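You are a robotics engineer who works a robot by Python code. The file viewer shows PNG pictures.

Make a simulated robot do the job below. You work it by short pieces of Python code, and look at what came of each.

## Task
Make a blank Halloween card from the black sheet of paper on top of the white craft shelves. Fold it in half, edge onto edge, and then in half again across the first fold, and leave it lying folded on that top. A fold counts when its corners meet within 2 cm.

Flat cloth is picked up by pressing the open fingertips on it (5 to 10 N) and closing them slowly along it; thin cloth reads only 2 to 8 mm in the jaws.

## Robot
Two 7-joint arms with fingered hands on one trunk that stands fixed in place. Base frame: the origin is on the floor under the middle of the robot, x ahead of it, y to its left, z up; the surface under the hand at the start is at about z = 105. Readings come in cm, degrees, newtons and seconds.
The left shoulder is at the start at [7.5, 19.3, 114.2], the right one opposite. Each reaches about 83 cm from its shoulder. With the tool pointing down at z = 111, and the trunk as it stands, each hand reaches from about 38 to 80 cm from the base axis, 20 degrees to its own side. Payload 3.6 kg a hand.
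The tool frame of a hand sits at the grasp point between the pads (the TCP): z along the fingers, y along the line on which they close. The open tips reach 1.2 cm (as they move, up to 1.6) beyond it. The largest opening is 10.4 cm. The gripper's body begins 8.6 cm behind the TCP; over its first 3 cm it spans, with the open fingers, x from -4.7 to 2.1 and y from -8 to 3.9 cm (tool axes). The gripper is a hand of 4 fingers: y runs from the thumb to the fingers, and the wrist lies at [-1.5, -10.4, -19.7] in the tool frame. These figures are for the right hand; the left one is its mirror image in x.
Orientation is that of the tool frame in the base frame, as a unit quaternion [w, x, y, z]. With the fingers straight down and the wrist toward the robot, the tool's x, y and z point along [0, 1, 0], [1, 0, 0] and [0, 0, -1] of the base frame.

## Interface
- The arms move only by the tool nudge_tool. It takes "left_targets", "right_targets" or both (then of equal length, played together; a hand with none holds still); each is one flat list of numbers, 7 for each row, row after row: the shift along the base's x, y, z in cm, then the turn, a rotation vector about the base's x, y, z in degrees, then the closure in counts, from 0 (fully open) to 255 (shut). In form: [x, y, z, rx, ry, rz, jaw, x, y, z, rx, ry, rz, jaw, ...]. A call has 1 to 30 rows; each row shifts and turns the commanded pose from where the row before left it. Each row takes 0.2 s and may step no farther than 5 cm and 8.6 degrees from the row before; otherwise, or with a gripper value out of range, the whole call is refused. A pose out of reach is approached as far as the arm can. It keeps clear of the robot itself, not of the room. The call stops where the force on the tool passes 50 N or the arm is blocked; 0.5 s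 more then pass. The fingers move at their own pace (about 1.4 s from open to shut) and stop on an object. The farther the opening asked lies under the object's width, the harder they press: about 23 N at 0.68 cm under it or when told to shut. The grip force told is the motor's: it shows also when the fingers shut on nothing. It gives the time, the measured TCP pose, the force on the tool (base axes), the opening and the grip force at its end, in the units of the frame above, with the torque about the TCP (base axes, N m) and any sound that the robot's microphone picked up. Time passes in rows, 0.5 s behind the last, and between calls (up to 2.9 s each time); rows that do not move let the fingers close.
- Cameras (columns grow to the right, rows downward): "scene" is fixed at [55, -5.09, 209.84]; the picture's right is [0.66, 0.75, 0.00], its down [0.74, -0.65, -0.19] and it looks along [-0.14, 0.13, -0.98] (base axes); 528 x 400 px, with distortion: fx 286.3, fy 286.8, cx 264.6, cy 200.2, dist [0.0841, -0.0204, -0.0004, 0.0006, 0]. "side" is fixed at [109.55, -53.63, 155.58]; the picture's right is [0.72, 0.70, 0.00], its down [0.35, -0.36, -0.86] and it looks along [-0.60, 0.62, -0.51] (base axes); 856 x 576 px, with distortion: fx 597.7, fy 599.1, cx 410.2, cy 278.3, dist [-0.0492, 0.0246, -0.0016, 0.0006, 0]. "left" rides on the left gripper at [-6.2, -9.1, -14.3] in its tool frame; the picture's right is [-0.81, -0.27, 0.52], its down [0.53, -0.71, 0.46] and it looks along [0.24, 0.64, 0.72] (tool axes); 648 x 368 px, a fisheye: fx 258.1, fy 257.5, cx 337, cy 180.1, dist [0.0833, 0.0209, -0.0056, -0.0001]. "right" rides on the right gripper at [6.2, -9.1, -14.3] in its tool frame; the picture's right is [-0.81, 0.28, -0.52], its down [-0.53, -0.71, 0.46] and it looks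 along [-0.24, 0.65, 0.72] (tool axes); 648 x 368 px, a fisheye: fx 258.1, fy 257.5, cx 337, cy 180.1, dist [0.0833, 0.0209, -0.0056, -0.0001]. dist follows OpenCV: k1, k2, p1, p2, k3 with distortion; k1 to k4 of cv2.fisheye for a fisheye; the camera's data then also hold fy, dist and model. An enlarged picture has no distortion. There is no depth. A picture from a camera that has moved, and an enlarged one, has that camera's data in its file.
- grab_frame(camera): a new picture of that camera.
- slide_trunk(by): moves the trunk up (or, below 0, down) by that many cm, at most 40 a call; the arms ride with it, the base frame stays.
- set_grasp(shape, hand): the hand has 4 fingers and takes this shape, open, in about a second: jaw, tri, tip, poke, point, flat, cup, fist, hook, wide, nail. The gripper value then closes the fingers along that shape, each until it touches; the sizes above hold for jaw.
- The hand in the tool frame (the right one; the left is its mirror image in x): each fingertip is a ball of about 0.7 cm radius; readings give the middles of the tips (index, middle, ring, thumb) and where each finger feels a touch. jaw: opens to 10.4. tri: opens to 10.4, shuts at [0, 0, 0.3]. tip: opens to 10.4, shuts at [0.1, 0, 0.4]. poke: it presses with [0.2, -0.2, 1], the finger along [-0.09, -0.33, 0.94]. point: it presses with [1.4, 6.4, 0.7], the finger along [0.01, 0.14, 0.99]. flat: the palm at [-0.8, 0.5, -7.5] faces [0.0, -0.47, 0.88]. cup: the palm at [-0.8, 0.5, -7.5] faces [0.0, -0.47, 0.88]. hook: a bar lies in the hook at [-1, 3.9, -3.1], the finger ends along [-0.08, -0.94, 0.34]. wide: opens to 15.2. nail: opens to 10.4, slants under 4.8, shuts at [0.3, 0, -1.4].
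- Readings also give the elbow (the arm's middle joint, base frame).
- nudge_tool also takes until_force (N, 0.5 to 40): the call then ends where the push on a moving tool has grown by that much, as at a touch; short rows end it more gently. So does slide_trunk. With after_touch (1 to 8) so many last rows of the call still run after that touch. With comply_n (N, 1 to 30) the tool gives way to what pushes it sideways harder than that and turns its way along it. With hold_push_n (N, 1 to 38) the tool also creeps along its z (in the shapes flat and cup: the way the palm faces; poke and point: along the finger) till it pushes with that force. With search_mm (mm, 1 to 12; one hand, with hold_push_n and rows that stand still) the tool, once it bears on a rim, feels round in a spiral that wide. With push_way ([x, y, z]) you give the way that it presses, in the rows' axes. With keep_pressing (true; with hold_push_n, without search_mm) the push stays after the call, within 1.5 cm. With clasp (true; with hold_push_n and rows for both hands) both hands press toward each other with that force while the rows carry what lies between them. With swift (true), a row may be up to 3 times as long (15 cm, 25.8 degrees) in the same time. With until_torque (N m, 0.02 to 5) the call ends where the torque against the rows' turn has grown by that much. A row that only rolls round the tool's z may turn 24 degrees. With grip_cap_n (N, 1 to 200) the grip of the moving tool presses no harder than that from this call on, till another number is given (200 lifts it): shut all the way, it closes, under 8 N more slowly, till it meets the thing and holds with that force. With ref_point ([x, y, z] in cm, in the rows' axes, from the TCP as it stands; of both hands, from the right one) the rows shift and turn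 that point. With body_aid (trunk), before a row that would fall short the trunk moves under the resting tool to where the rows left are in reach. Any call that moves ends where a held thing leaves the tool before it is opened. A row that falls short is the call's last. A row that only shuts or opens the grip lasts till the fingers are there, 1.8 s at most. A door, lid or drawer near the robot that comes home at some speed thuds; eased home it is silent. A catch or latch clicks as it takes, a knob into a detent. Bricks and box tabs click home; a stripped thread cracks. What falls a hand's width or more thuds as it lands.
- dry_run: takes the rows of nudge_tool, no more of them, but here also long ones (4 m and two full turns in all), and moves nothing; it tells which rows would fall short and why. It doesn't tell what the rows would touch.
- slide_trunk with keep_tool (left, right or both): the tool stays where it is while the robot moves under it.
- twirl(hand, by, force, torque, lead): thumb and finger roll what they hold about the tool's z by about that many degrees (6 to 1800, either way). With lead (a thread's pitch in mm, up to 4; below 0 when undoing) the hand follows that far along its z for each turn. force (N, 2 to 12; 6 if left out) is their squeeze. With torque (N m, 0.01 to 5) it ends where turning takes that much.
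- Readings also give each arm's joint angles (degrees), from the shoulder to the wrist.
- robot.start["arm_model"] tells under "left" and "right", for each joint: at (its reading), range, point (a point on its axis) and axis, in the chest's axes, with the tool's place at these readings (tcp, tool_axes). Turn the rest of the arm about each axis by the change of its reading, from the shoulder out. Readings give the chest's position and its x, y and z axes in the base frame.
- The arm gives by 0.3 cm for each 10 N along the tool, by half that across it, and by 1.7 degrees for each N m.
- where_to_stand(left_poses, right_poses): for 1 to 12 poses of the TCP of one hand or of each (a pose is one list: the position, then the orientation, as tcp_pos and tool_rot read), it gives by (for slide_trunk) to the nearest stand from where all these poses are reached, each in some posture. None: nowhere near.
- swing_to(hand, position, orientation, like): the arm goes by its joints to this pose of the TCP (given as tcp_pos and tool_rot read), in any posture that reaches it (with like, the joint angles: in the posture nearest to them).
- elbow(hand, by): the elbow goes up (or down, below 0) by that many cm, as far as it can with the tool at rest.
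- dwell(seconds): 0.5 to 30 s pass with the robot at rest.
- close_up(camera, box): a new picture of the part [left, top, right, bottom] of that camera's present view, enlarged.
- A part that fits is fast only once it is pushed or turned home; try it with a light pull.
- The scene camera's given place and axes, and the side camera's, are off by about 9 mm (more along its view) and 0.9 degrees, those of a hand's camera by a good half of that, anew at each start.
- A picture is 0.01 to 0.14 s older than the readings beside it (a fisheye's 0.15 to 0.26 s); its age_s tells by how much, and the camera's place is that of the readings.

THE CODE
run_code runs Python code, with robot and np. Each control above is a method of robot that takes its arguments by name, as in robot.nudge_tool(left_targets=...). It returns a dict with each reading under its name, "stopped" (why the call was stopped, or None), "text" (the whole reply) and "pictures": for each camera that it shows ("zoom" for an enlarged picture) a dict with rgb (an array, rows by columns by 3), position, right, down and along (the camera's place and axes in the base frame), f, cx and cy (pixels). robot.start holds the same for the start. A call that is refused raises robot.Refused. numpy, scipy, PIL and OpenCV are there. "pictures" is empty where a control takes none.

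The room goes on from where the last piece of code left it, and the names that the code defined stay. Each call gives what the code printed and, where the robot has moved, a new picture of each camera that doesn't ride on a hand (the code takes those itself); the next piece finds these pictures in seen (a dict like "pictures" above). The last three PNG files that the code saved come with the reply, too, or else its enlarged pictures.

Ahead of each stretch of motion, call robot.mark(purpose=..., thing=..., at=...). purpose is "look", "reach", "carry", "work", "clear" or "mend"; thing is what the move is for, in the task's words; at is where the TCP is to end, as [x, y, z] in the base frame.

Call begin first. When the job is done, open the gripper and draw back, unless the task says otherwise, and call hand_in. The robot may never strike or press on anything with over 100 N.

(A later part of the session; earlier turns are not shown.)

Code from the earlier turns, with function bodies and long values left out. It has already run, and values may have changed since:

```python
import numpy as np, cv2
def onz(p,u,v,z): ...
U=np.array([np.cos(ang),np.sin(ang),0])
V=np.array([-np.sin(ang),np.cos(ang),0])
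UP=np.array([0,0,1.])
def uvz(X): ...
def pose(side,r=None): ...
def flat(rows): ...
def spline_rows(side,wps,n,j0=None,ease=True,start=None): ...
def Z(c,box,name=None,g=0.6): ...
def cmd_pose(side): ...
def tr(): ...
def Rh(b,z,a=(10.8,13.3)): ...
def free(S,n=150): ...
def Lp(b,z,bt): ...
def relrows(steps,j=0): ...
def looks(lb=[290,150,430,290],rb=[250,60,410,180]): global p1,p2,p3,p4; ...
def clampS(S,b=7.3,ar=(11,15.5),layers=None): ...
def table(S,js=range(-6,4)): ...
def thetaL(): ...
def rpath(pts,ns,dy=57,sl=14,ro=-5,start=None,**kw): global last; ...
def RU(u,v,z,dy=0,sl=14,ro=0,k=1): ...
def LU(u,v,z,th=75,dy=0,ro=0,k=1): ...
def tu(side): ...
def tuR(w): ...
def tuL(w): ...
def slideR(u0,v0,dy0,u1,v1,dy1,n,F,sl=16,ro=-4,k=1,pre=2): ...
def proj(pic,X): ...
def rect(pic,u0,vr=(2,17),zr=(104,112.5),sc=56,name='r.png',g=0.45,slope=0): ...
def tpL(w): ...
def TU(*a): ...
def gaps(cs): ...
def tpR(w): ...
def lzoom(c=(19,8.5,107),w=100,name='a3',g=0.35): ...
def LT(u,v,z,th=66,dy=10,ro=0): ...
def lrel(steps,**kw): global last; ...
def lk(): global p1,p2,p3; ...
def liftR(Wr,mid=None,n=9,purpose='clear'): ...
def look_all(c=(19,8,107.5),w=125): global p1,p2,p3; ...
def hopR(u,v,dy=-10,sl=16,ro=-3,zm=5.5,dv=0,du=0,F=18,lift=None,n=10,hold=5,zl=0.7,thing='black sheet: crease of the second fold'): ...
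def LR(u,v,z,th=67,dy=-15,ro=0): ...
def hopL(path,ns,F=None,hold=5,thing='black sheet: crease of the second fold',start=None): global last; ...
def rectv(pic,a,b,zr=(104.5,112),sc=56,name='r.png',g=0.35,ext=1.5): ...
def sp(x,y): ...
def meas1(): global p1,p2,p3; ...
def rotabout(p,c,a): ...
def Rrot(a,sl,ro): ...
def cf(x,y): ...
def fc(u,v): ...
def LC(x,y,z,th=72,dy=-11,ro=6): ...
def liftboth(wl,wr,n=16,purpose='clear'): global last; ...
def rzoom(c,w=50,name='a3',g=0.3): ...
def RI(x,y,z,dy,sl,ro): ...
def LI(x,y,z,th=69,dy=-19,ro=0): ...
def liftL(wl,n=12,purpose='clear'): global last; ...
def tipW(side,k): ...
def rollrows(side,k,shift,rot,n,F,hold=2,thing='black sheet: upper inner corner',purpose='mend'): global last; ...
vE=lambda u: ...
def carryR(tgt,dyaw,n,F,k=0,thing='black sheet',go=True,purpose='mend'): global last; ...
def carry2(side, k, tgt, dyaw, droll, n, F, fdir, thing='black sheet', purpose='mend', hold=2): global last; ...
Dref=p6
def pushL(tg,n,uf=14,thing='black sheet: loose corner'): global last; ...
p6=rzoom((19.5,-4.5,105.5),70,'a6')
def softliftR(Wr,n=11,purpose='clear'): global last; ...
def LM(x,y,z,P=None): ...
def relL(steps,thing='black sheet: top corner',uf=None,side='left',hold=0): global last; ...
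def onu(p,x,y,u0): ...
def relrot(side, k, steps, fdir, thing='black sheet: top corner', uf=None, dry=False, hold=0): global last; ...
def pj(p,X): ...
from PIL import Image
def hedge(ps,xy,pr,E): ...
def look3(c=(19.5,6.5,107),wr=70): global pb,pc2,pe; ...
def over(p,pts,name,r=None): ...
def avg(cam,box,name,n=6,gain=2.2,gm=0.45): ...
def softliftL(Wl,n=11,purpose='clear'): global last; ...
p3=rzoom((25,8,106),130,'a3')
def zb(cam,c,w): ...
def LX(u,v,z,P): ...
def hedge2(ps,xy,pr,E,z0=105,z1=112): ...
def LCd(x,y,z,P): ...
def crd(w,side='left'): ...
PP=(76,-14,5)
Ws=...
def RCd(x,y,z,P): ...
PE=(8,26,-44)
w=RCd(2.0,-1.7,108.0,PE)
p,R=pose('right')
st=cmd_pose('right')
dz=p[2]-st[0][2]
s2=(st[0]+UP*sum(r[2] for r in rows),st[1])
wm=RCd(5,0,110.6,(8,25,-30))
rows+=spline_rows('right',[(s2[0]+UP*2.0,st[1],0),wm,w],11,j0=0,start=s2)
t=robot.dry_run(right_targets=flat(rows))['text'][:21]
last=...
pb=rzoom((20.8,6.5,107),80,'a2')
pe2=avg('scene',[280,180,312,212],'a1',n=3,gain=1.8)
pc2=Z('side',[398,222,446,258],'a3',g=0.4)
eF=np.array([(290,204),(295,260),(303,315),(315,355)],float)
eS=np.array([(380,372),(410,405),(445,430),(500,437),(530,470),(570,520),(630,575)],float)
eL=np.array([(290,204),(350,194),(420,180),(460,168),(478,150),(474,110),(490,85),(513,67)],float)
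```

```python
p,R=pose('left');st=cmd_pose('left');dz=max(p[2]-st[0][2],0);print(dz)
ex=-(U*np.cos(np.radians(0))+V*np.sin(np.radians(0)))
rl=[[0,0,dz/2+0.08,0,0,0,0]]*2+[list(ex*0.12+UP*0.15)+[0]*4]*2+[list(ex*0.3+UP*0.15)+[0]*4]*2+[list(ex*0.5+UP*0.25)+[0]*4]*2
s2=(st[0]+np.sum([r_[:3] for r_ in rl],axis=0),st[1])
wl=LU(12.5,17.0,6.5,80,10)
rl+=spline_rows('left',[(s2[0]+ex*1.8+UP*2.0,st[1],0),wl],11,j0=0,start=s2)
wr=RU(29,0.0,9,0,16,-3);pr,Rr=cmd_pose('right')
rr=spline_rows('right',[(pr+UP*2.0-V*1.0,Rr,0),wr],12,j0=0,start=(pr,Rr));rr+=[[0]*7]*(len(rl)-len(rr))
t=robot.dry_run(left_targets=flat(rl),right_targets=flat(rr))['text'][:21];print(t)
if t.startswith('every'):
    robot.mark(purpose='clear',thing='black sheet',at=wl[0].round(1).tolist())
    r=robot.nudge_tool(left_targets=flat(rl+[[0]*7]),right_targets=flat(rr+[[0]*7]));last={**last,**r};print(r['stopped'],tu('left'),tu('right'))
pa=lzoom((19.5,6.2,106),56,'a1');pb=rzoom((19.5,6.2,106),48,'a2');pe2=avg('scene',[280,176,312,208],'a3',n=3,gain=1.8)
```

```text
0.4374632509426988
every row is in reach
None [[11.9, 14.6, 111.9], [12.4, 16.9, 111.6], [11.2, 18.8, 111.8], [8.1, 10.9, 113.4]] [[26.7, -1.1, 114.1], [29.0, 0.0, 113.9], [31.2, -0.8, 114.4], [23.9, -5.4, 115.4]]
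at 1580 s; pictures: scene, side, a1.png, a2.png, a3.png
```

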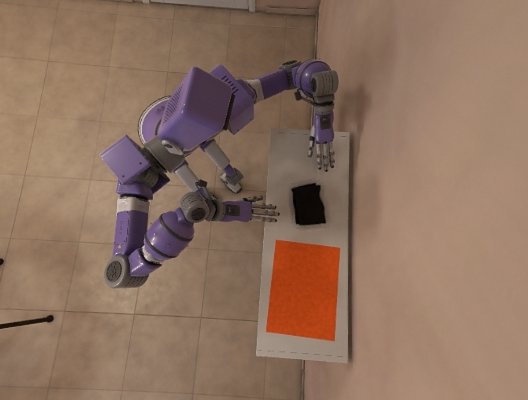

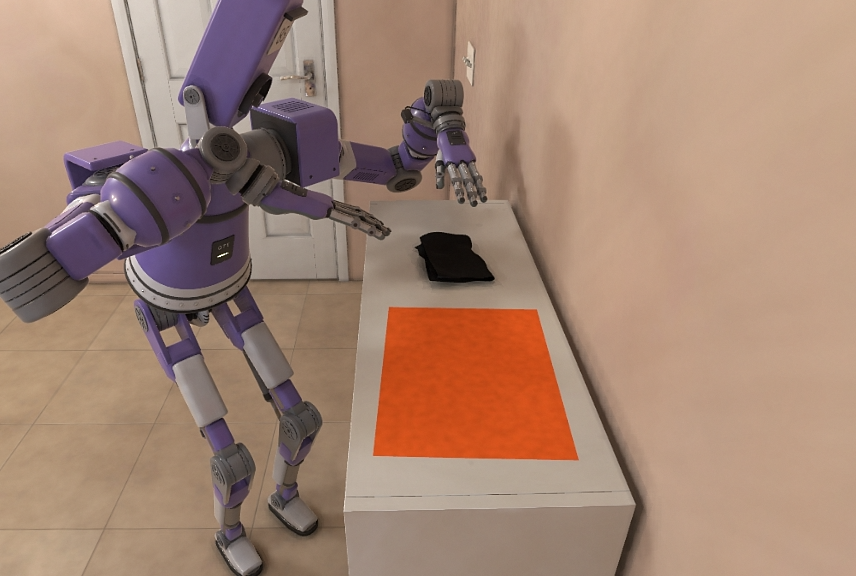

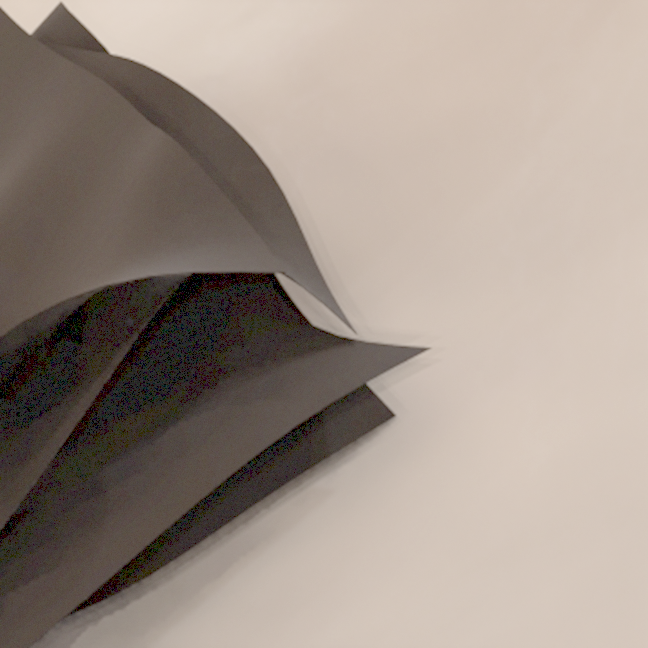

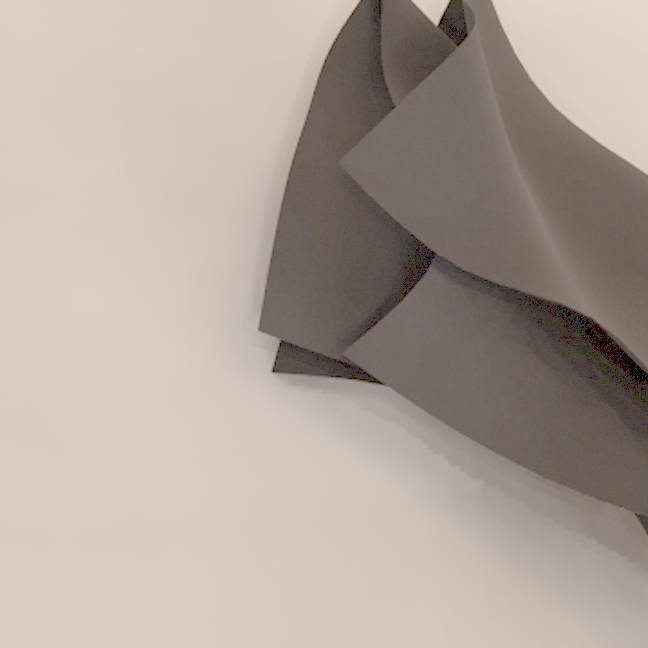

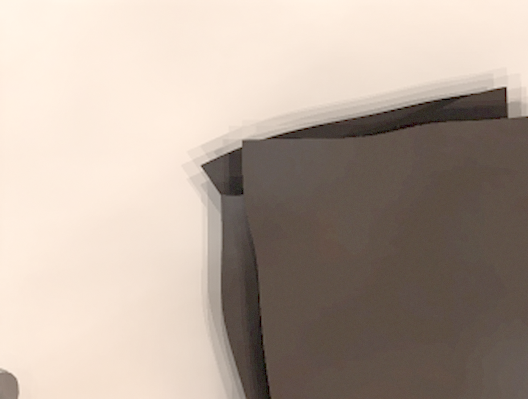

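```python
cs={'D':TU((pa,283,273),(pb,339,163)),'A':TU((pa,357,334),(pb,342,352)),'B':TU((pa,432,348),(pb,258,329)),'C':TU((pa,396,415),(pb,272,372))}
print(cs,gaps(cs))
print(TU((pb,339,163),(pe2,243,141)),TU((pb,342,352),(pe2,221,195)),TU((pb,258,329),(pe2,201,166)))
pL=avg('left',zb('left',(18.5,9.5,106.5),100),'a1',n=4,gain=2.0,gm=0.42)
pR=avg('right',zb('right',(21,8,107),80),'a2',n=4,gain=2.0,gm=0.42)
pc2=avg('side',[404,222,482,274],'a3',n=4,gain=2.0)
```

```text
{'D': (array([ 18.37,   6.23, 107.65]), array([0.14, 0.14])), 'A': (array([ 19.61,   5.81, 105.89]), array([0.15, 0.15])), 'B': (array([ 18.71,   5.2 , 105.76]), array([0.15, 0.15])), 'C': (array([ 19.04,   5.82, 105.04]), array([0.15, 0.15]))} {'DA': 2.19, 'DB': 2.18, 'DC': 2.73, 'AB': 1.09, 'AC': 1.02, 'BC': 1.01}
(array([ 18.39,   6.23, 107.8 ]), array([0.04, 0.04])) (array([ 19.63,   5.76, 106.08]), array([0.05, 0.05])) (array([ 18.74,   5.18, 105.94]), array([0.05, 0.05]))
at 1580 s; pictures: a1.png, a2.png, a3.png
```

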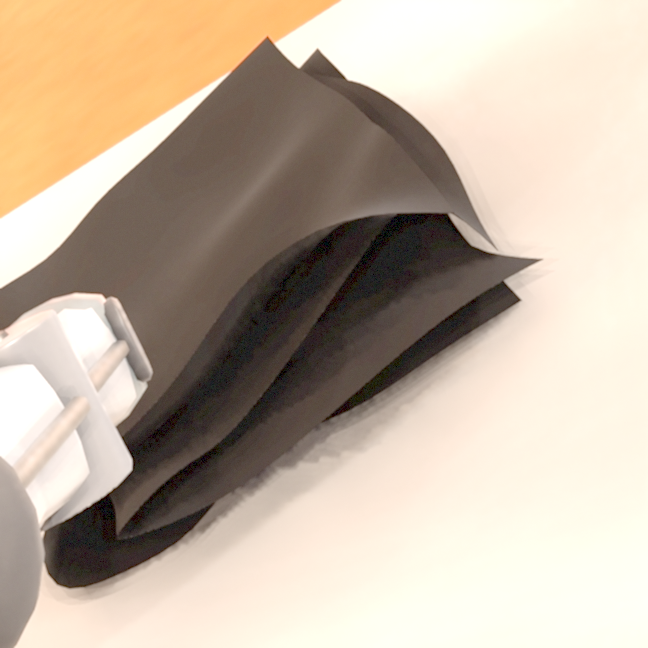

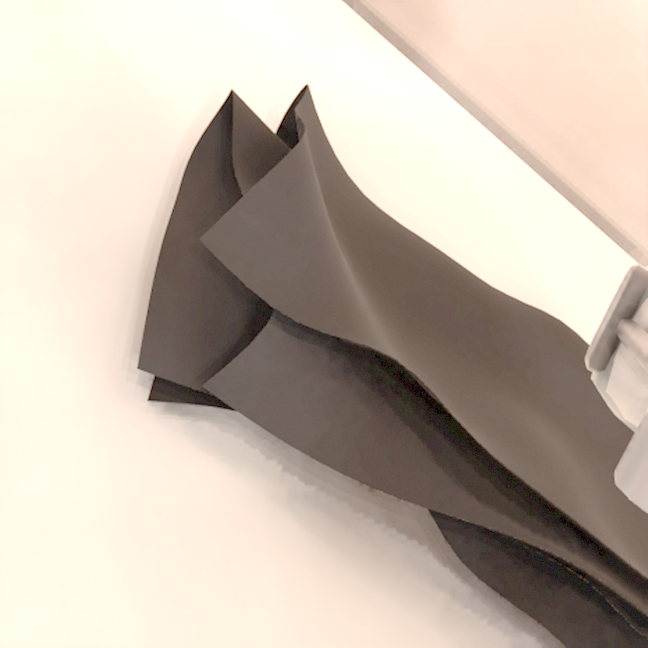

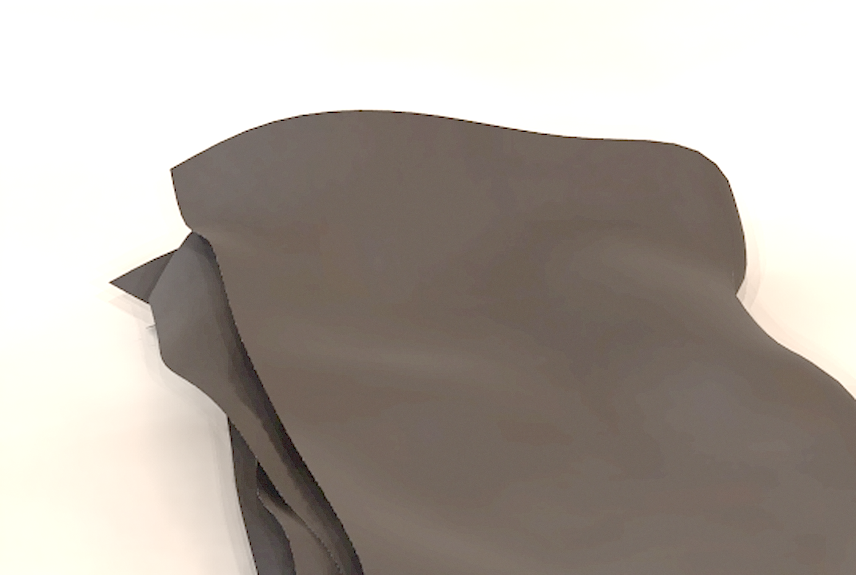

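```python
CO=np.array([18.3,6.1]);CY=7
PP=(76,-18,5)
Ws=[LCd(-3.6,4.2,109.6,(78,-10,3)),LCd(-1.6,1.9,107.4,PP),LCd(-0.75,1.7,106.7,PP),LCd(-0.2,1.6,106.3,PP),LCd(0.15,1.55,105.95,PP)]
print(crd(Ws[-1]))
ok=hopL(Ws,[7,4,2,1,1],F=6,hold=5,thing='black sheet: lower layers')
PE=(-2,30,-58)
w=RCd(3.2,-1.9,107.9,PE);print(crd(w,'right'),crd(RCd(1.85,0.2,105.9,PE),'right'))
rows=spline_rows('right',[RCd(5,-3.5,110.5,(-1,25,-36)),w],11,j0=0,start=cmd_pose('right'))
t=robot.dry_run(right_targets=flat(rows))['text'][:21];print(t)
if ok and t.startswith('every'):
    robot.mark(purpose='mend',thing='black sheet: top corner',at=w[0].round(1).tolist())
    r=robot.nudge_tool(right_targets=flat(rows+[[0]*7]));last={**last,**r};print(r['stopped'],r['right_contact_force'],tu('right'))
pb=rzoom((19.5,6.5,107),80,'a2');pe2=avg('scene',[280,176,312,208],'a1',n=3,gain=1.8);pc2=Z('side',[398,222,446,258],'a3',g=0.4)
```

```text
[[-1.96, 0.21, 106.43], [0.03, 1.77, 105.95], [0.01, 4.1, 105.98], [-7.13, -0.44, 107.76]]
None [0.5, -0.3, 0.3] [[16.6, 6.0, 106.4], [18.2, 7.8, 106.1], [18.0, 10.1, 106.0], [11.5, 4.7, 107.7]]
t 1584.9 stopped None
left tcp uvz [  8.62   9.38 100.71] F [-0.5, -0.3, 3.8] T [-0.26, -0.24, -0.07] gap 0.0 grip 0.1 q [32.5, 59.0, 25.5, 121.5, 107.6, -85.6, -28.1] elbow [-25.27   4.89  99.71]
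   tips [[16.66, 6.05, 105.83], [18.38, 7.77, 105.58], [18.18, 10.16, 105.71], [11.51, 4.7, 107.07]]
  | left_mean force: [0.03, -0.08, 2.23]
  | left_still pressing with: 6
  | left_touch: [-, [1.03, 10.63, -1.53], -, -]
  | right_mean force: [0.22, -0.18, -0.12]
  | left joints allow a turn about the tool's z of: [160.0, -60.0]
  | chest position: [5.86, -0.0, 115.45]
cop [ 17.72   8.   105.05]
[[3.22, -1.75, 107.9], [4.84, -0.04, 109.03], [5.89, -0.07, 111.15], [0.87, -6.52, 108.26]] [[1.87, 0.35, 105.9], [3.49, 2.06, 107.03], [4.54, 2.03, 109.15], [-0.48, -4.42, 106.26]]
every row is in reach
None [-0.6, 0.0, -0.1] [[21.7, 4.9, 107.9], [23.1, 6.8, 109.0], [24.1, 6.9, 111.1], [20.0, -0.1, 108.1]]
at 1588 s; pictures: scene, side, a2.png, a1.png, a3.png
```

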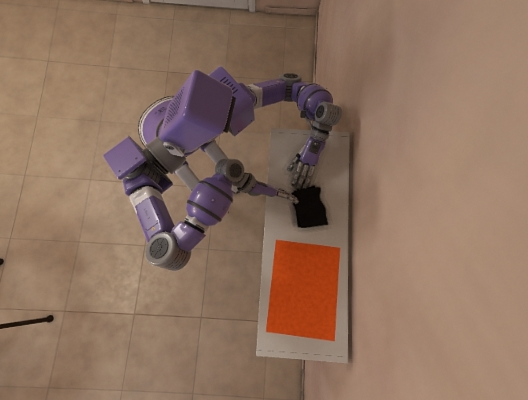

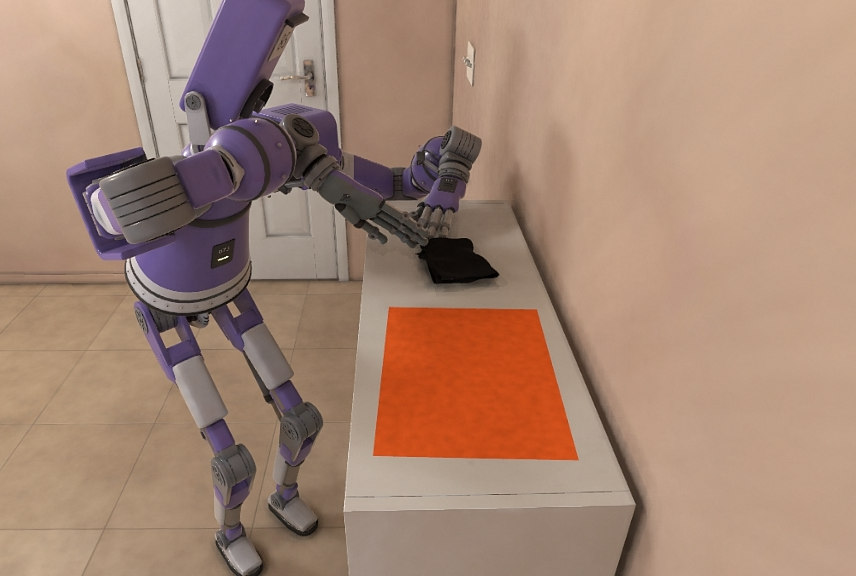

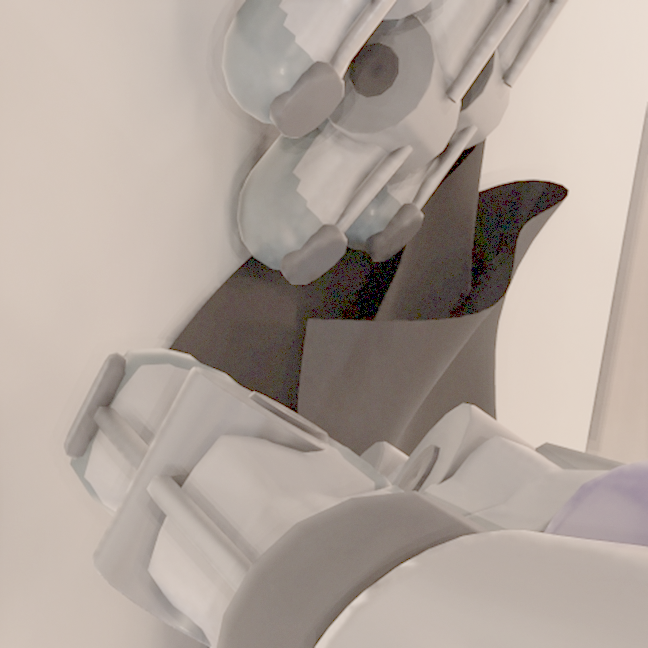

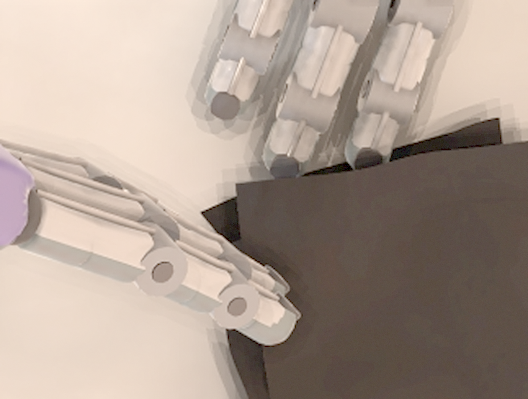

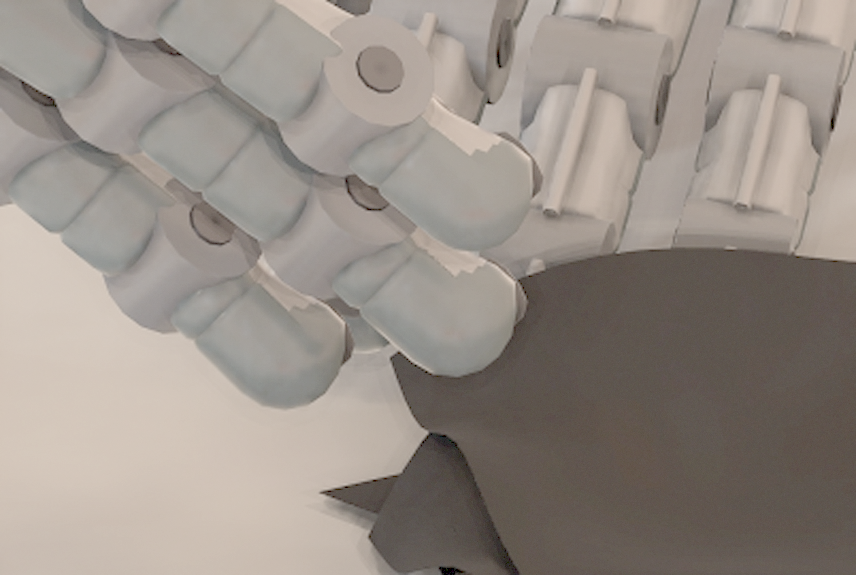

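```python
PP=(76,-11,5)
p,R=pose('left');st=cmd_pose('left')
Ws=[LU(18.15,7.75,1.05,76,-17,5,1),LU(18.25,7.75,1.6,76,-15,5,1),LU(19.2,7.7,1.55,*PP,1),LU(19.25,7.7,0.95,*PP,1)]
ok=hopL(Ws,[2,1,3,2],F=6,hold=5,thing='black sheet: lower layers')
pb=rzoom((20.5,6.5,107),80,'a2');pe2=avg('scene',[280,176,312,208],'a1',n=3,gain=1.8);pc2=Z('side',[398,222,446,258],'a3',g=0.4)
```

```text
None [0.5, 0.7, 1.1] [[17.7, 5.6, 106.6], [18.8, 7.6, 105.6], [18.5, 9.8, 106.1], [12.8, 3.7, 108.1]]
t 1591.6 stopped None
left tcp uvz [  9.31   8.22 101.21] F [-1.1, 0.6, 0.9] T [-0.08, -0.08, 0.0] gap 0.0 grip 0.0 q [31.1, 60.1, 26.2, 127.3, 103.3, -82.5, -17.6] elbow [-25.94   4.91 100.15]
   tips [[17.85, 5.85, 106.06], [19.25, 7.84, 105.95], [18.79, 10.09, 105.68], [12.93, 3.95, 107.49]]
  | left_mean force: [-0.35, 0.27, 1.95]
  | left_still pressing with: 6
  | left_touch: [-, -, [3.28, 9.71, -1.9], -]
  | right_mean force: [-0.03, -0.09, -0.07]
  | left joints allow a turn about the tool's z of: [170.0, -40.0]
  | chest position: [5.78, -0.03, 115.44]
cop [ 16.69   6.42 105.05]
at 1592 s; pictures: scene, side, a2.png, a1.png, a3.png
```

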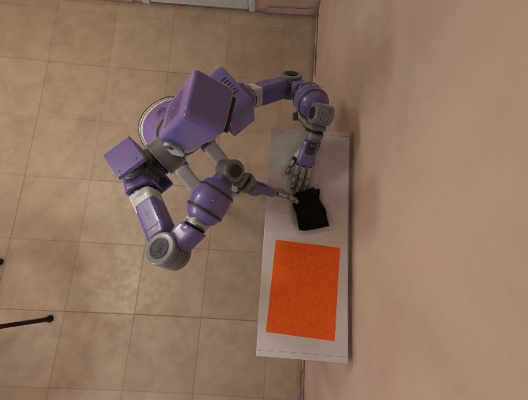

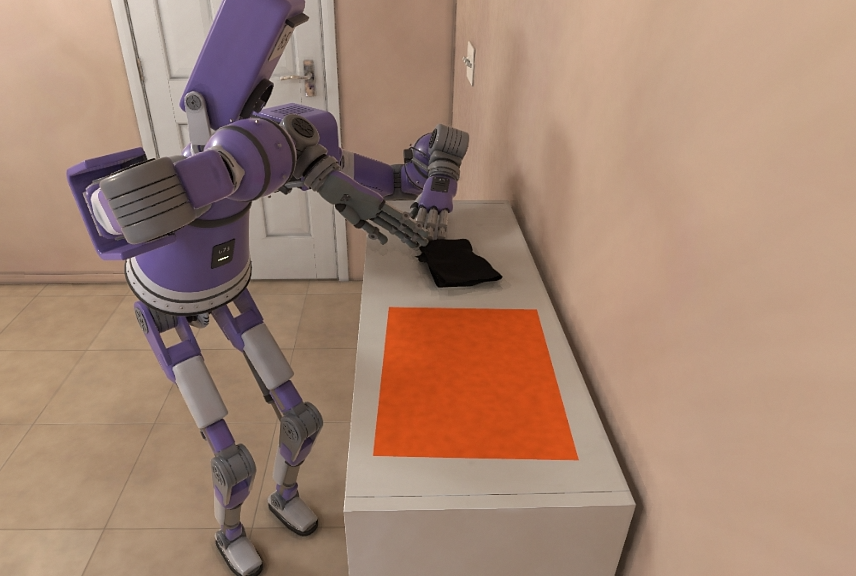

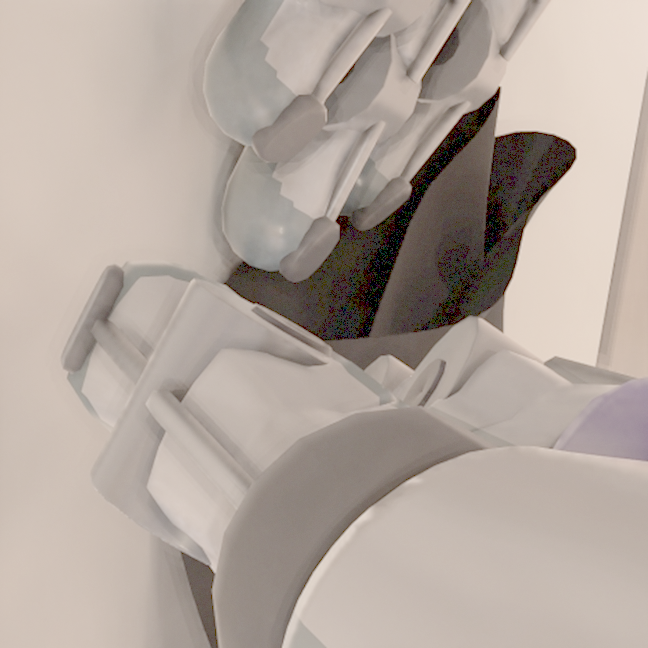

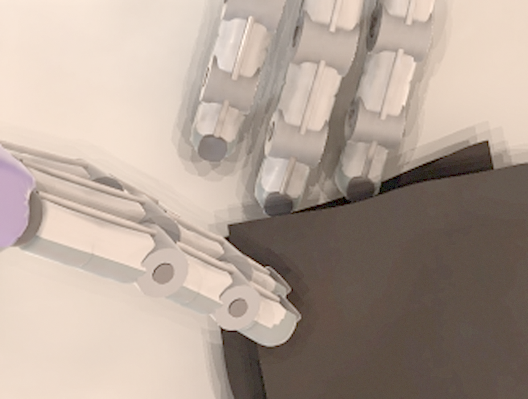

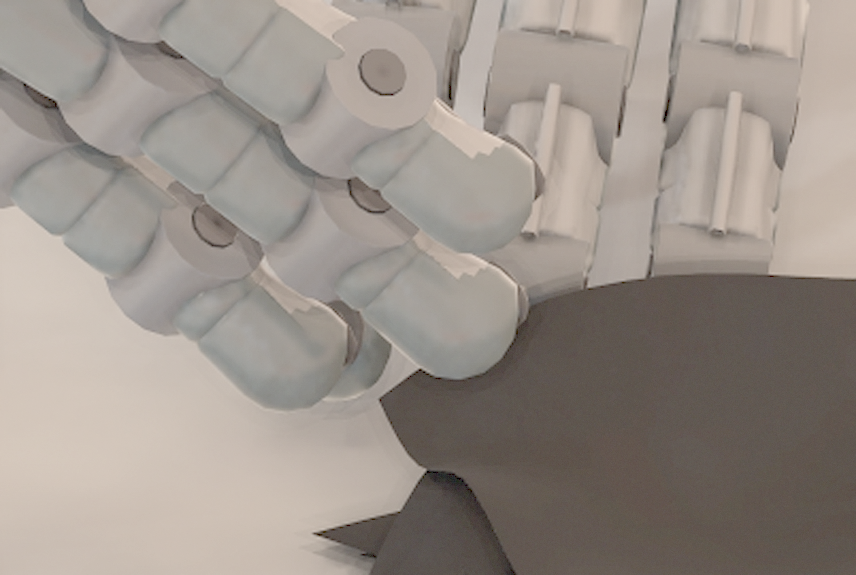

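```python
avg('scene',[280,176,312,208],'a1',n=3,gain=1.8)
Z('side',[398,222,446,258],'a3',g=0.4)
```

```text
at 1592 s; pictures: a1.png, a3.png
```

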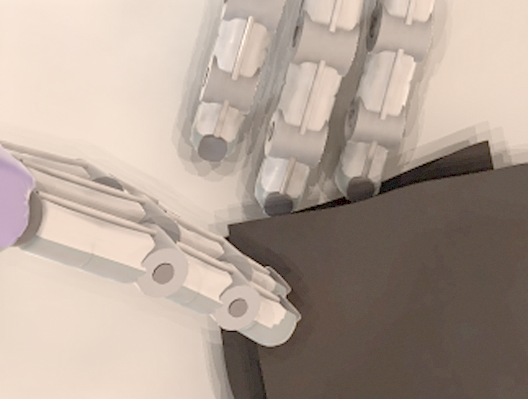

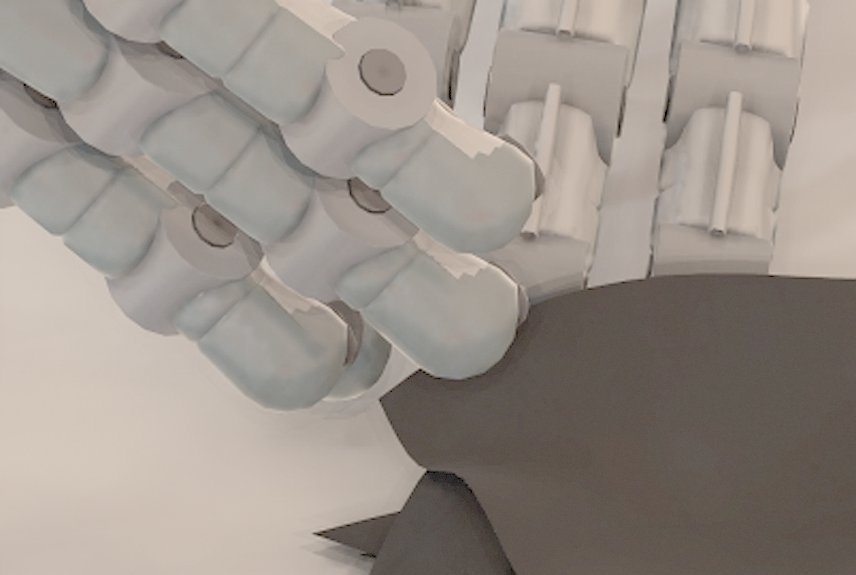

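```python
pw=Z('scene',[268,168,340,236],'a1',g=0.5)
pl=lzoom((20.8,6.5,106.5),90,'a2')
pr=rzoom((21.5,5.5,106.8),90,'a3')
print(tu('left'),tu('right'))
```

```text
[[17.8, 5.9, 106.1], [19.2, 7.8, 105.9], [18.8, 10.1, 105.7], [12.9, 4.0, 107.5]] [[21.8, 5.0, 107.8], [23.1, 6.9, 109.0], [24.2, 6.9, 111.1], [20.0, -0.1, 108.1]]
at 1592 s; pictures: a1.png, a2.png, a3.png
```

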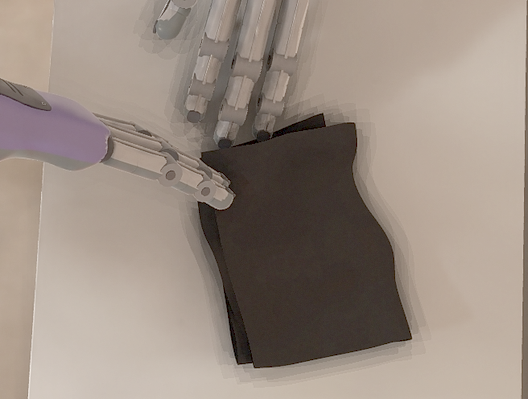

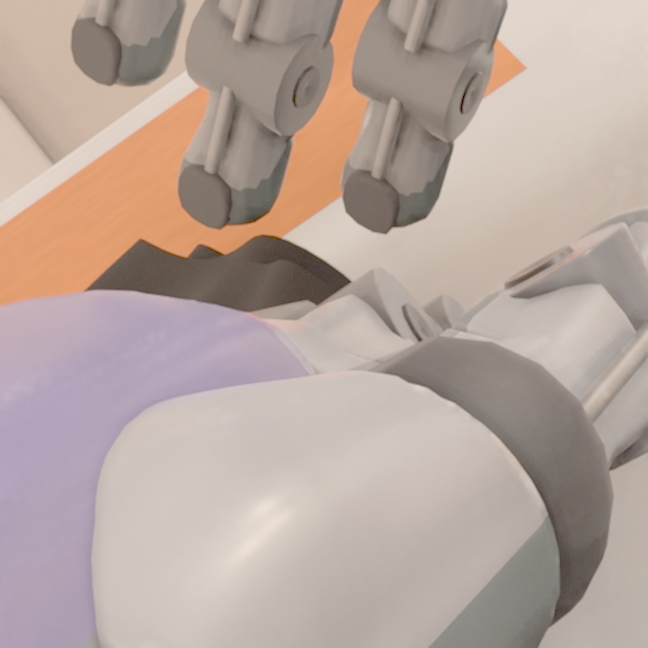

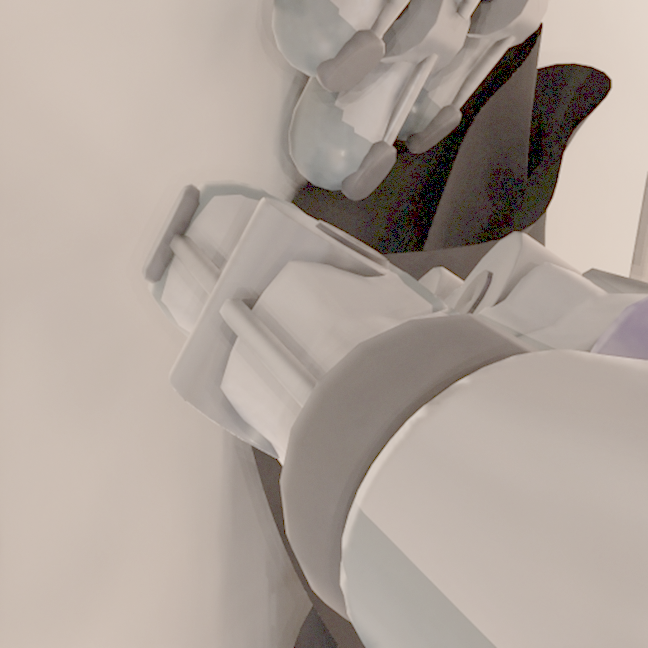

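```python
for nm,(x,y,z) in dict(D=(201,153,107.5),rearL_low=(325,114,105.3),rearL_up=(356,124,106.5),frontR_low=(237,363,105.3),frontR_up=(254,367,106),rearR=(411,339,105.6),Afront=(198,205,106)).items():
    print(nm,uvz(onz(pw,x,y,z)).round(2))
po=Z('scene',[250,150,380,290],'a1',g=0.5)
ps=Z('side',[380,205,500,295],'a2',g=0.45)
```

```text
D [ 20.79   5.85 107.5 ]
rearL_low [ 17.63  13.82 105.3 ]
rearL_up [ 18.5   15.54 106.5 ]
frontR_low [ 33.4    8.37 105.3 ]
frontR_up [ 33.67   9.32 106.  ]
rearR [ 31.68  18.95 105.6 ]
Afront [ 23.77   5.83 106.  ]
at 1592 s; pictures: a1.png, a2.png
```

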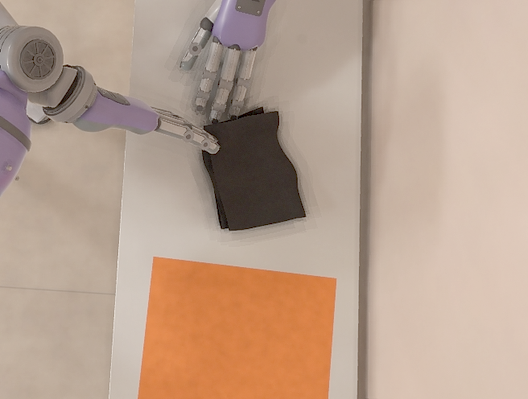

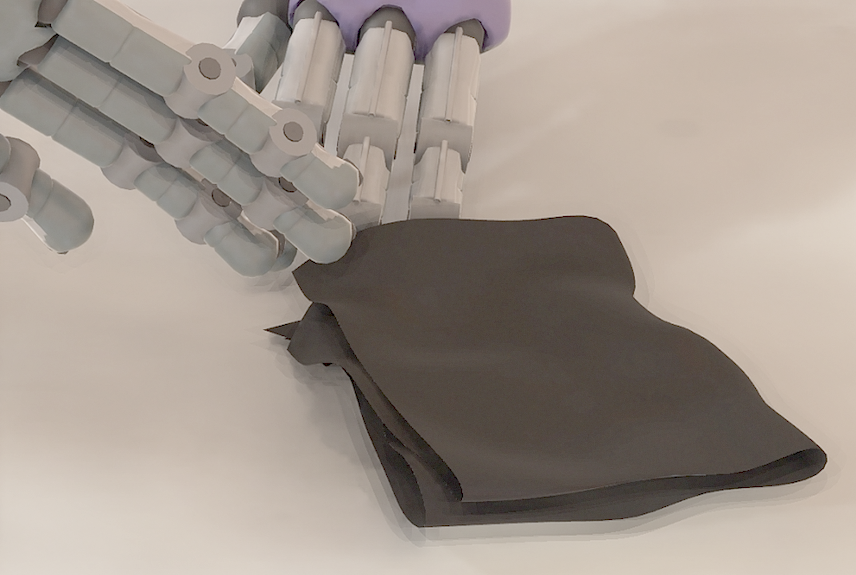

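```python
for k,v in list(globals().items()):
    if isinstance(v,dict) and 'rgb' in v:
        print(k,v['rgb'].shape,uvz(np.array(v['position'])).round(1),round(v['f']),{kk:v[kk] for kk in v if kk in('time','t','age_s')})
```

```text
Z1 (399, 528, 3) [ 42.1  -3.1 209.8] 959 {'age_s': 0.024}
Z2 (575, 856, 3) [115.1  -1.7 155.6] 2430 {'age_s': 0.04}
D (576, 856, 3) [115.1  -1.7 155.6] 598 {'age_s': 0.04}
pl (648, 648, 3) [ -3.8   5.7 113.3] 1654 {'age_s': 0.229}
pr (648, 648, 3) [ 17.2 -15.6 115.9] 1700 {'age_s': 0.205}
q (648, 648, 3) [ 19.4  -6.9 114.2] 2417 {'age_s': 0.211}
Zs (575, 856, 3) [115.1  -1.9 155.8] 3931 {'age_s': 0.022}
Zc (399, 528, 3) [ 42.   -3.3 208.8] 1912 {'age_s': 0.043}
Zs2 (575, 856, 3) [115.1  -1.9 155.8] 6624 {'age_s': 0.027}
Zc2 (399, 528, 3) [ 42.   -3.3 208.8] 2876 {'age_s': 0.023}
pL (648, 648, 3) [ -7.3   6.3 120.7] 1474 {'age_s': 0.209}
pR (648, 648, 3) [ 22.  -21.6 121.5] 1864 {'age_s': 0.185}
PLc (368, 648, 3) [-19.6   6.  119.3] 258 {'age_s': 0.207}
PRc (368, 648, 3) [ 12.   -7.8 122. ] 258 {'age_s': 0.199}
ZL (648, 648, 3) [ 10.8   7.  130. ] 571 {'age_s': 0.229}
ZR (648, 648, 3) [  1.8 -10.3 119.9] 597 {'age_s': 0.205}
Zb (648, 648, 3) [ 16.2   7.6 134.7] 1344 {'age_s': 0.213}
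p1 (575, 856, 3) [115.1  -1.9 155.8] 4585 {'age_s': 0.045}
Zw (399, 528, 3) [ 42.   -3.3 208.8] 988 {'age_s': 0.037}
Zw2 (575, 856, 3) [115.1  -1.9 155.8] 2274 {'age_s': 0.054}
pa (648, 648, 3) [ -7.3   6.3 120.7] 2417 {'age_s': 0.209}
DL (648, 648, 3) [ -1.2   3.3 125.4] 465 {'age_s': 0.227}
DS (575, 856, 3) [115.1  -1.9 155.8] 4585 {'age_s': 0.025}
pC (399, 528, 3) [ 42.   -3.3 208.8] 1906 {'age_s': 0.029}
Zl (648, 648, 3) [ 19.8   5.7 123. ] 506 {'age_s': 0.215}
Zr (648, 648, 3) [ 16.8 -14.3 122.8] 726 {'age_s': 0.207}
Zrc (648, 648, 3) [  8.8 -18.  116.3] 479 {'age_s': 0.19}
pc (575, 856, 3) [115.1  -1.9 155.8] 5683 {'age_s': 0.053}
Rc_ (368, 648, 3) [  9.6 -14.5 131.1] 258 {'age_s': 0.189}
Zlc (648, 648, 3) [  5.4  11.1 136. ] 402 {'age_s': 0.215}
Zl2 (648, 648, 3) [ 10.    0.3 121.2] 369 {'age_s': 0.232}
Zl2c (648, 648, 3) [ 17.7  10.  128.2] 2235 {'age_s': 0.229}
Zs0 (575, 856, 3) [115.1  -1.9 155.8] 3931 {'age_s': 0.053}
Zs3 (575, 856, 3) [115.1  -1.9 155.8] 5294 {'age_s': 0.038}
Zl3 (648, 648, 3) [ 13.6  11.9 124.5] 1218 {'age_s': 0.235}
Zl3c (648, 648, 3) [  8.   10.6 121.1] 1338 {'age_s': 0.216}
Zc3 (399, 528, 3) [ 42.   -3.3 208.8] 4104 {'age_s': 0.025}
Zs1 (575, 856, 3) [115.1  -1.9 155.8] 6252 {'age_s': 0.054}
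Za (648, 648, 3) [ 16.2   7.6 134.7] 1500 {'age_s': 0.213}
Zac (648, 648, 3) [ 15.9   7.5 134.8] 1500 {'age_s': 0.213}
Zr2 (648, 648, 3) [ 16.7 -14.1 114.2] 1430 {'age_s': 0.213}
Zr2c (648, 648, 3) [  8.3 -14.9 116.1] 1391 {'age_s': 0.202}
pe (399, 528, 3) [ 42.   -3.3 208.8] 3190 {'age_s': 0.048}
pc2 (575, 856, 3) [115.1  -1.9 155.8] 8906 {'age_s': 0.054}
Zl4 (648, 648, 3) [ 23.1   7.9 128.7] 863 {'age_s': 0.213}
pp (648, 648, 3) [ 39.7  -1.6 114.9] 933 {'age_s': 0.189}
Zt (399, 528, 3) [ 42.   -3.3 208.8] 2084 {'age_s': 0.044}
pr_ (648, 648, 3) [ 34.3  -7.9 125.9] 856 {'age_s': 0.194}
Zs4 (575, 856, 3) [115.1  -1.9 155.8] 6262 {'age_s': 0.038}
ps (575, 856, 3) [115.1  -1.9 155.8] 3820 {'age_s': 0.054}
q2 (575, 856, 3) [115.1  -1.9 155.8] 3784 {'age_s': 0.04}
p_ (648, 648, 3) [ 10.    0.4 131. ] 369 {'age_s': 0.223}
pl2 (648, 648, 3) [ -7.4   9.4 126.8] 1594 {'age_s': 0.223}
ps2 (575, 856, 3) [115.1  -1.9 155.8] 6886 {'age_s': 0.029}
pS (399, 528, 3) [ 42.   -3.3 208.8] 2049 {'age_s': 0.029}
pS2 (575, 856, 3) [115.1  -1.9 155.8] 6252 {'age_s': 0.025}
pR2 (648, 648, 3) [ 25.8 -15.1 119. ] 1898 {'age_s': 0.209}
pL2 (648, 648, 3) [  9.4   4.6 125. ] 519 {'age_s': 0.213}
pS0 (575, 856, 3) [115.1  -1.9 155.8] 3647 {'age_s': 0.054}
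pC2 (399, 528, 3) [ 42.   -3.3 208.8] 2554 {'age_s': 0.053}
psc (399, 528, 3) [ 42.   -3.3 208.8] 2164 {'age_s': 0.027}
pr2 (648, 648, 3) [ 33.6   1.2 117.9] 1947 {'age_s': 0.206}
psc2 (399, 528, 3) [ 42.   -3.3 208.8] 4712 {'age_s': 0.049}
ps3 (575, 856, 3) [115.1  -1.9 155.8] 8906 {'age_s': 0.052}
pl3 (648, 648, 3) [-13.4   7.7 116.2] 1353 {'age_s': 0.209}
pd (648, 648, 3) [ 19.5  -7.  114. ] 1278 {'age_s': 0.203}
psd (575, 856, 3) [115.1  -1.9 155.8] 3404 {'age_s': 0.043}
psd2 (575, 856, 3) [115.1  -1.9 155.8] 6886 {'age_s': 0.051}
q1 (399, 528, 3) [ 42.   -3.3 208.8] 1666 {'age_s': 0.038}
po (399, 528, 3) [ 42.   -3.3 208.8] 823 {'age_s': 0.038}
psc3 (399, 528, 3) [ 42.   -3.3 208.8] 4712 {'age_s': 0.025}
p2 (399, 528, 3) [ 42.   -3.3 208.8] 2010 {'age_s': 0.039}
p3 (648, 648, 3) [ 21.8 -21.2 121.7] 1189 {'age_s': 0.206}
p4 (399, 528, 3) [ 42.   -3.3 208.8] 4712 {'age_s': 0.037}
p5 (648, 648, 3) [ -6.3   7.3 120.7] 2417 {'age_s': 0.213}
p3b (648, 648, 3) [ -4.7  10.  120.8] 2417 {'age_s': 0.208}
p6 (648, 648, 3) [ 32.  -20.8 111.6] 2152 {'age_s': 0.197}
p7 (648, 648, 3) [ -6.3   7.3 120.7] 1203 {'age_s': 0.213}
p2b (399, 528, 3) [ 42.   -3.3 208.8] 4712 {'age_s': 0.024}
p4b (648, 648, 3) [ 20.1 -19.5 123.3] 1435 {'age_s': 0.205}
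p8 (648, 648, 3) [ -6.    6.6 121.8] 2034 {'age_s': 0.234}
pb (648, 648, 3) [ 17.2 -15.6 115.9] 1867 {'age_s': 0.205}
Dref (648, 648, 3) [ 32.2 -20.7 111.4] 2142 {'age_s': 0.19}
p4s (399, 528, 3) [ 42.   -3.3 208.8] 4712 {'age_s': 0.03}
pz (575, 856, 3) [115.1  -1.9 155.8] 8906 {'age_s': 0.042}
pe2 (399, 528, 3) [ 42.   -3.3 208.8] 3589 {'age_s': 0.038}
pw (399, 528, 3) [ 42.   -3.3 208.8] 1687 {'age_s': 0.038}
at 1592 s; pictures: none, as the robot has not moved
```

```python
def sv(p,n,g=0.35): Image.fromarray((255*(p['rgb']/255.)**g).astype(np.uint8)).save(n+'.png')
sv(pa,'a1');sv(p6,'a2',0.3);sv(Dref,'a3',0.3)
```

```text
at 1592 s; pictures: a1.png, a2.png, a3.png
```

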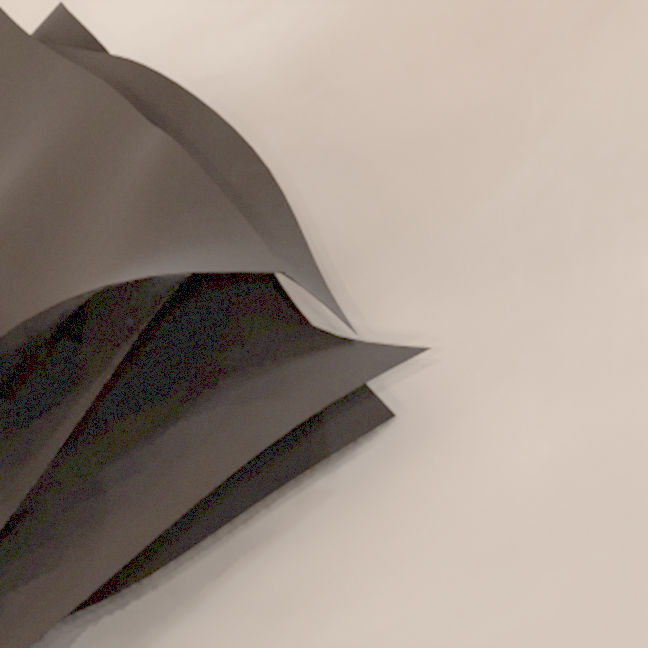

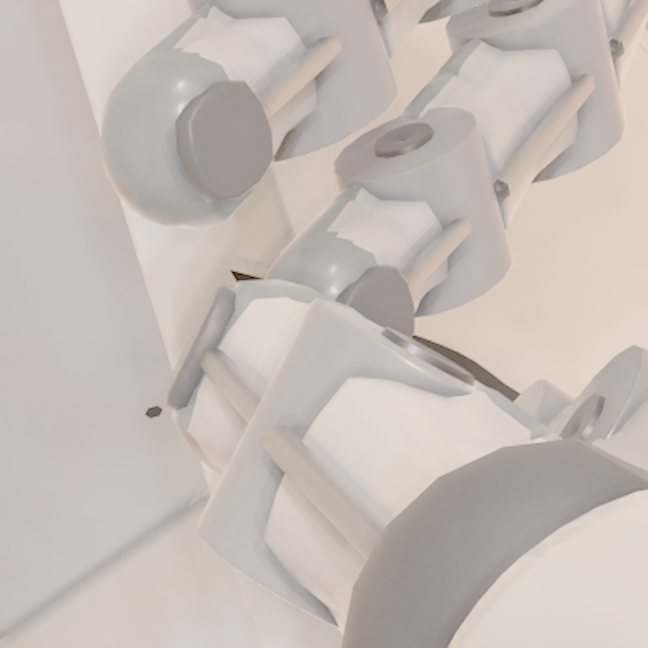

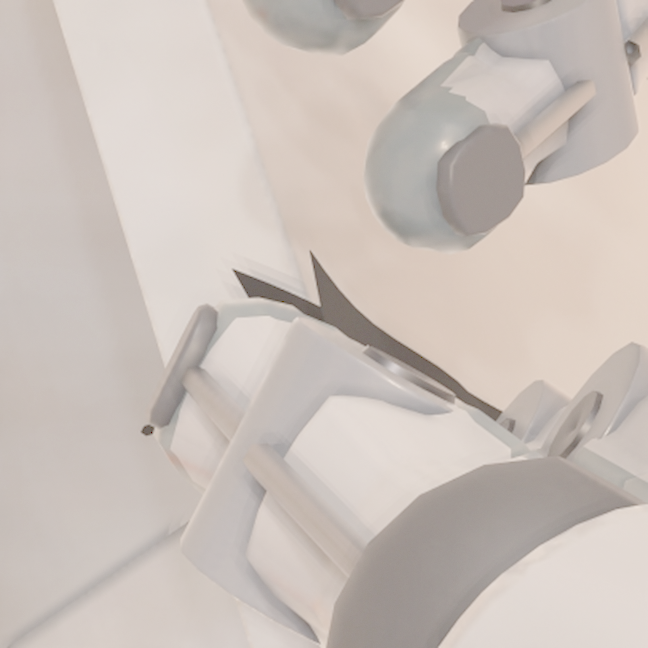

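```python
sv(pR,'a1',0.3);sv(p3,'a2',0.3);sv(pL,'a3',0.35)
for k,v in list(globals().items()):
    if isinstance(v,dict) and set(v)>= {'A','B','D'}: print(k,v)
```

```text
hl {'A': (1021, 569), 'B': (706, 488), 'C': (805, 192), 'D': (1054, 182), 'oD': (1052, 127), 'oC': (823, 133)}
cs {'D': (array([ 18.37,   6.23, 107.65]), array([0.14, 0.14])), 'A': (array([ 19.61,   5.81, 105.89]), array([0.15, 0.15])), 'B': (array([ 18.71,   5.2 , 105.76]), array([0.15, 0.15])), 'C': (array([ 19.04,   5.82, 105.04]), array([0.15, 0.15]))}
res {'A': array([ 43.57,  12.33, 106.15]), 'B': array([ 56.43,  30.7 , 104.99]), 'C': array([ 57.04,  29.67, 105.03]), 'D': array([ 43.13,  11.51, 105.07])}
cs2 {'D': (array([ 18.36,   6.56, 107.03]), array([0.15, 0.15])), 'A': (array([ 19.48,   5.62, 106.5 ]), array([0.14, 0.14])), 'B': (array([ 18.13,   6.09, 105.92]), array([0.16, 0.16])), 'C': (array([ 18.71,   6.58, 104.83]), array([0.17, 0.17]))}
at 1592 s; pictures: a1.png, a2.png, a3.png
```

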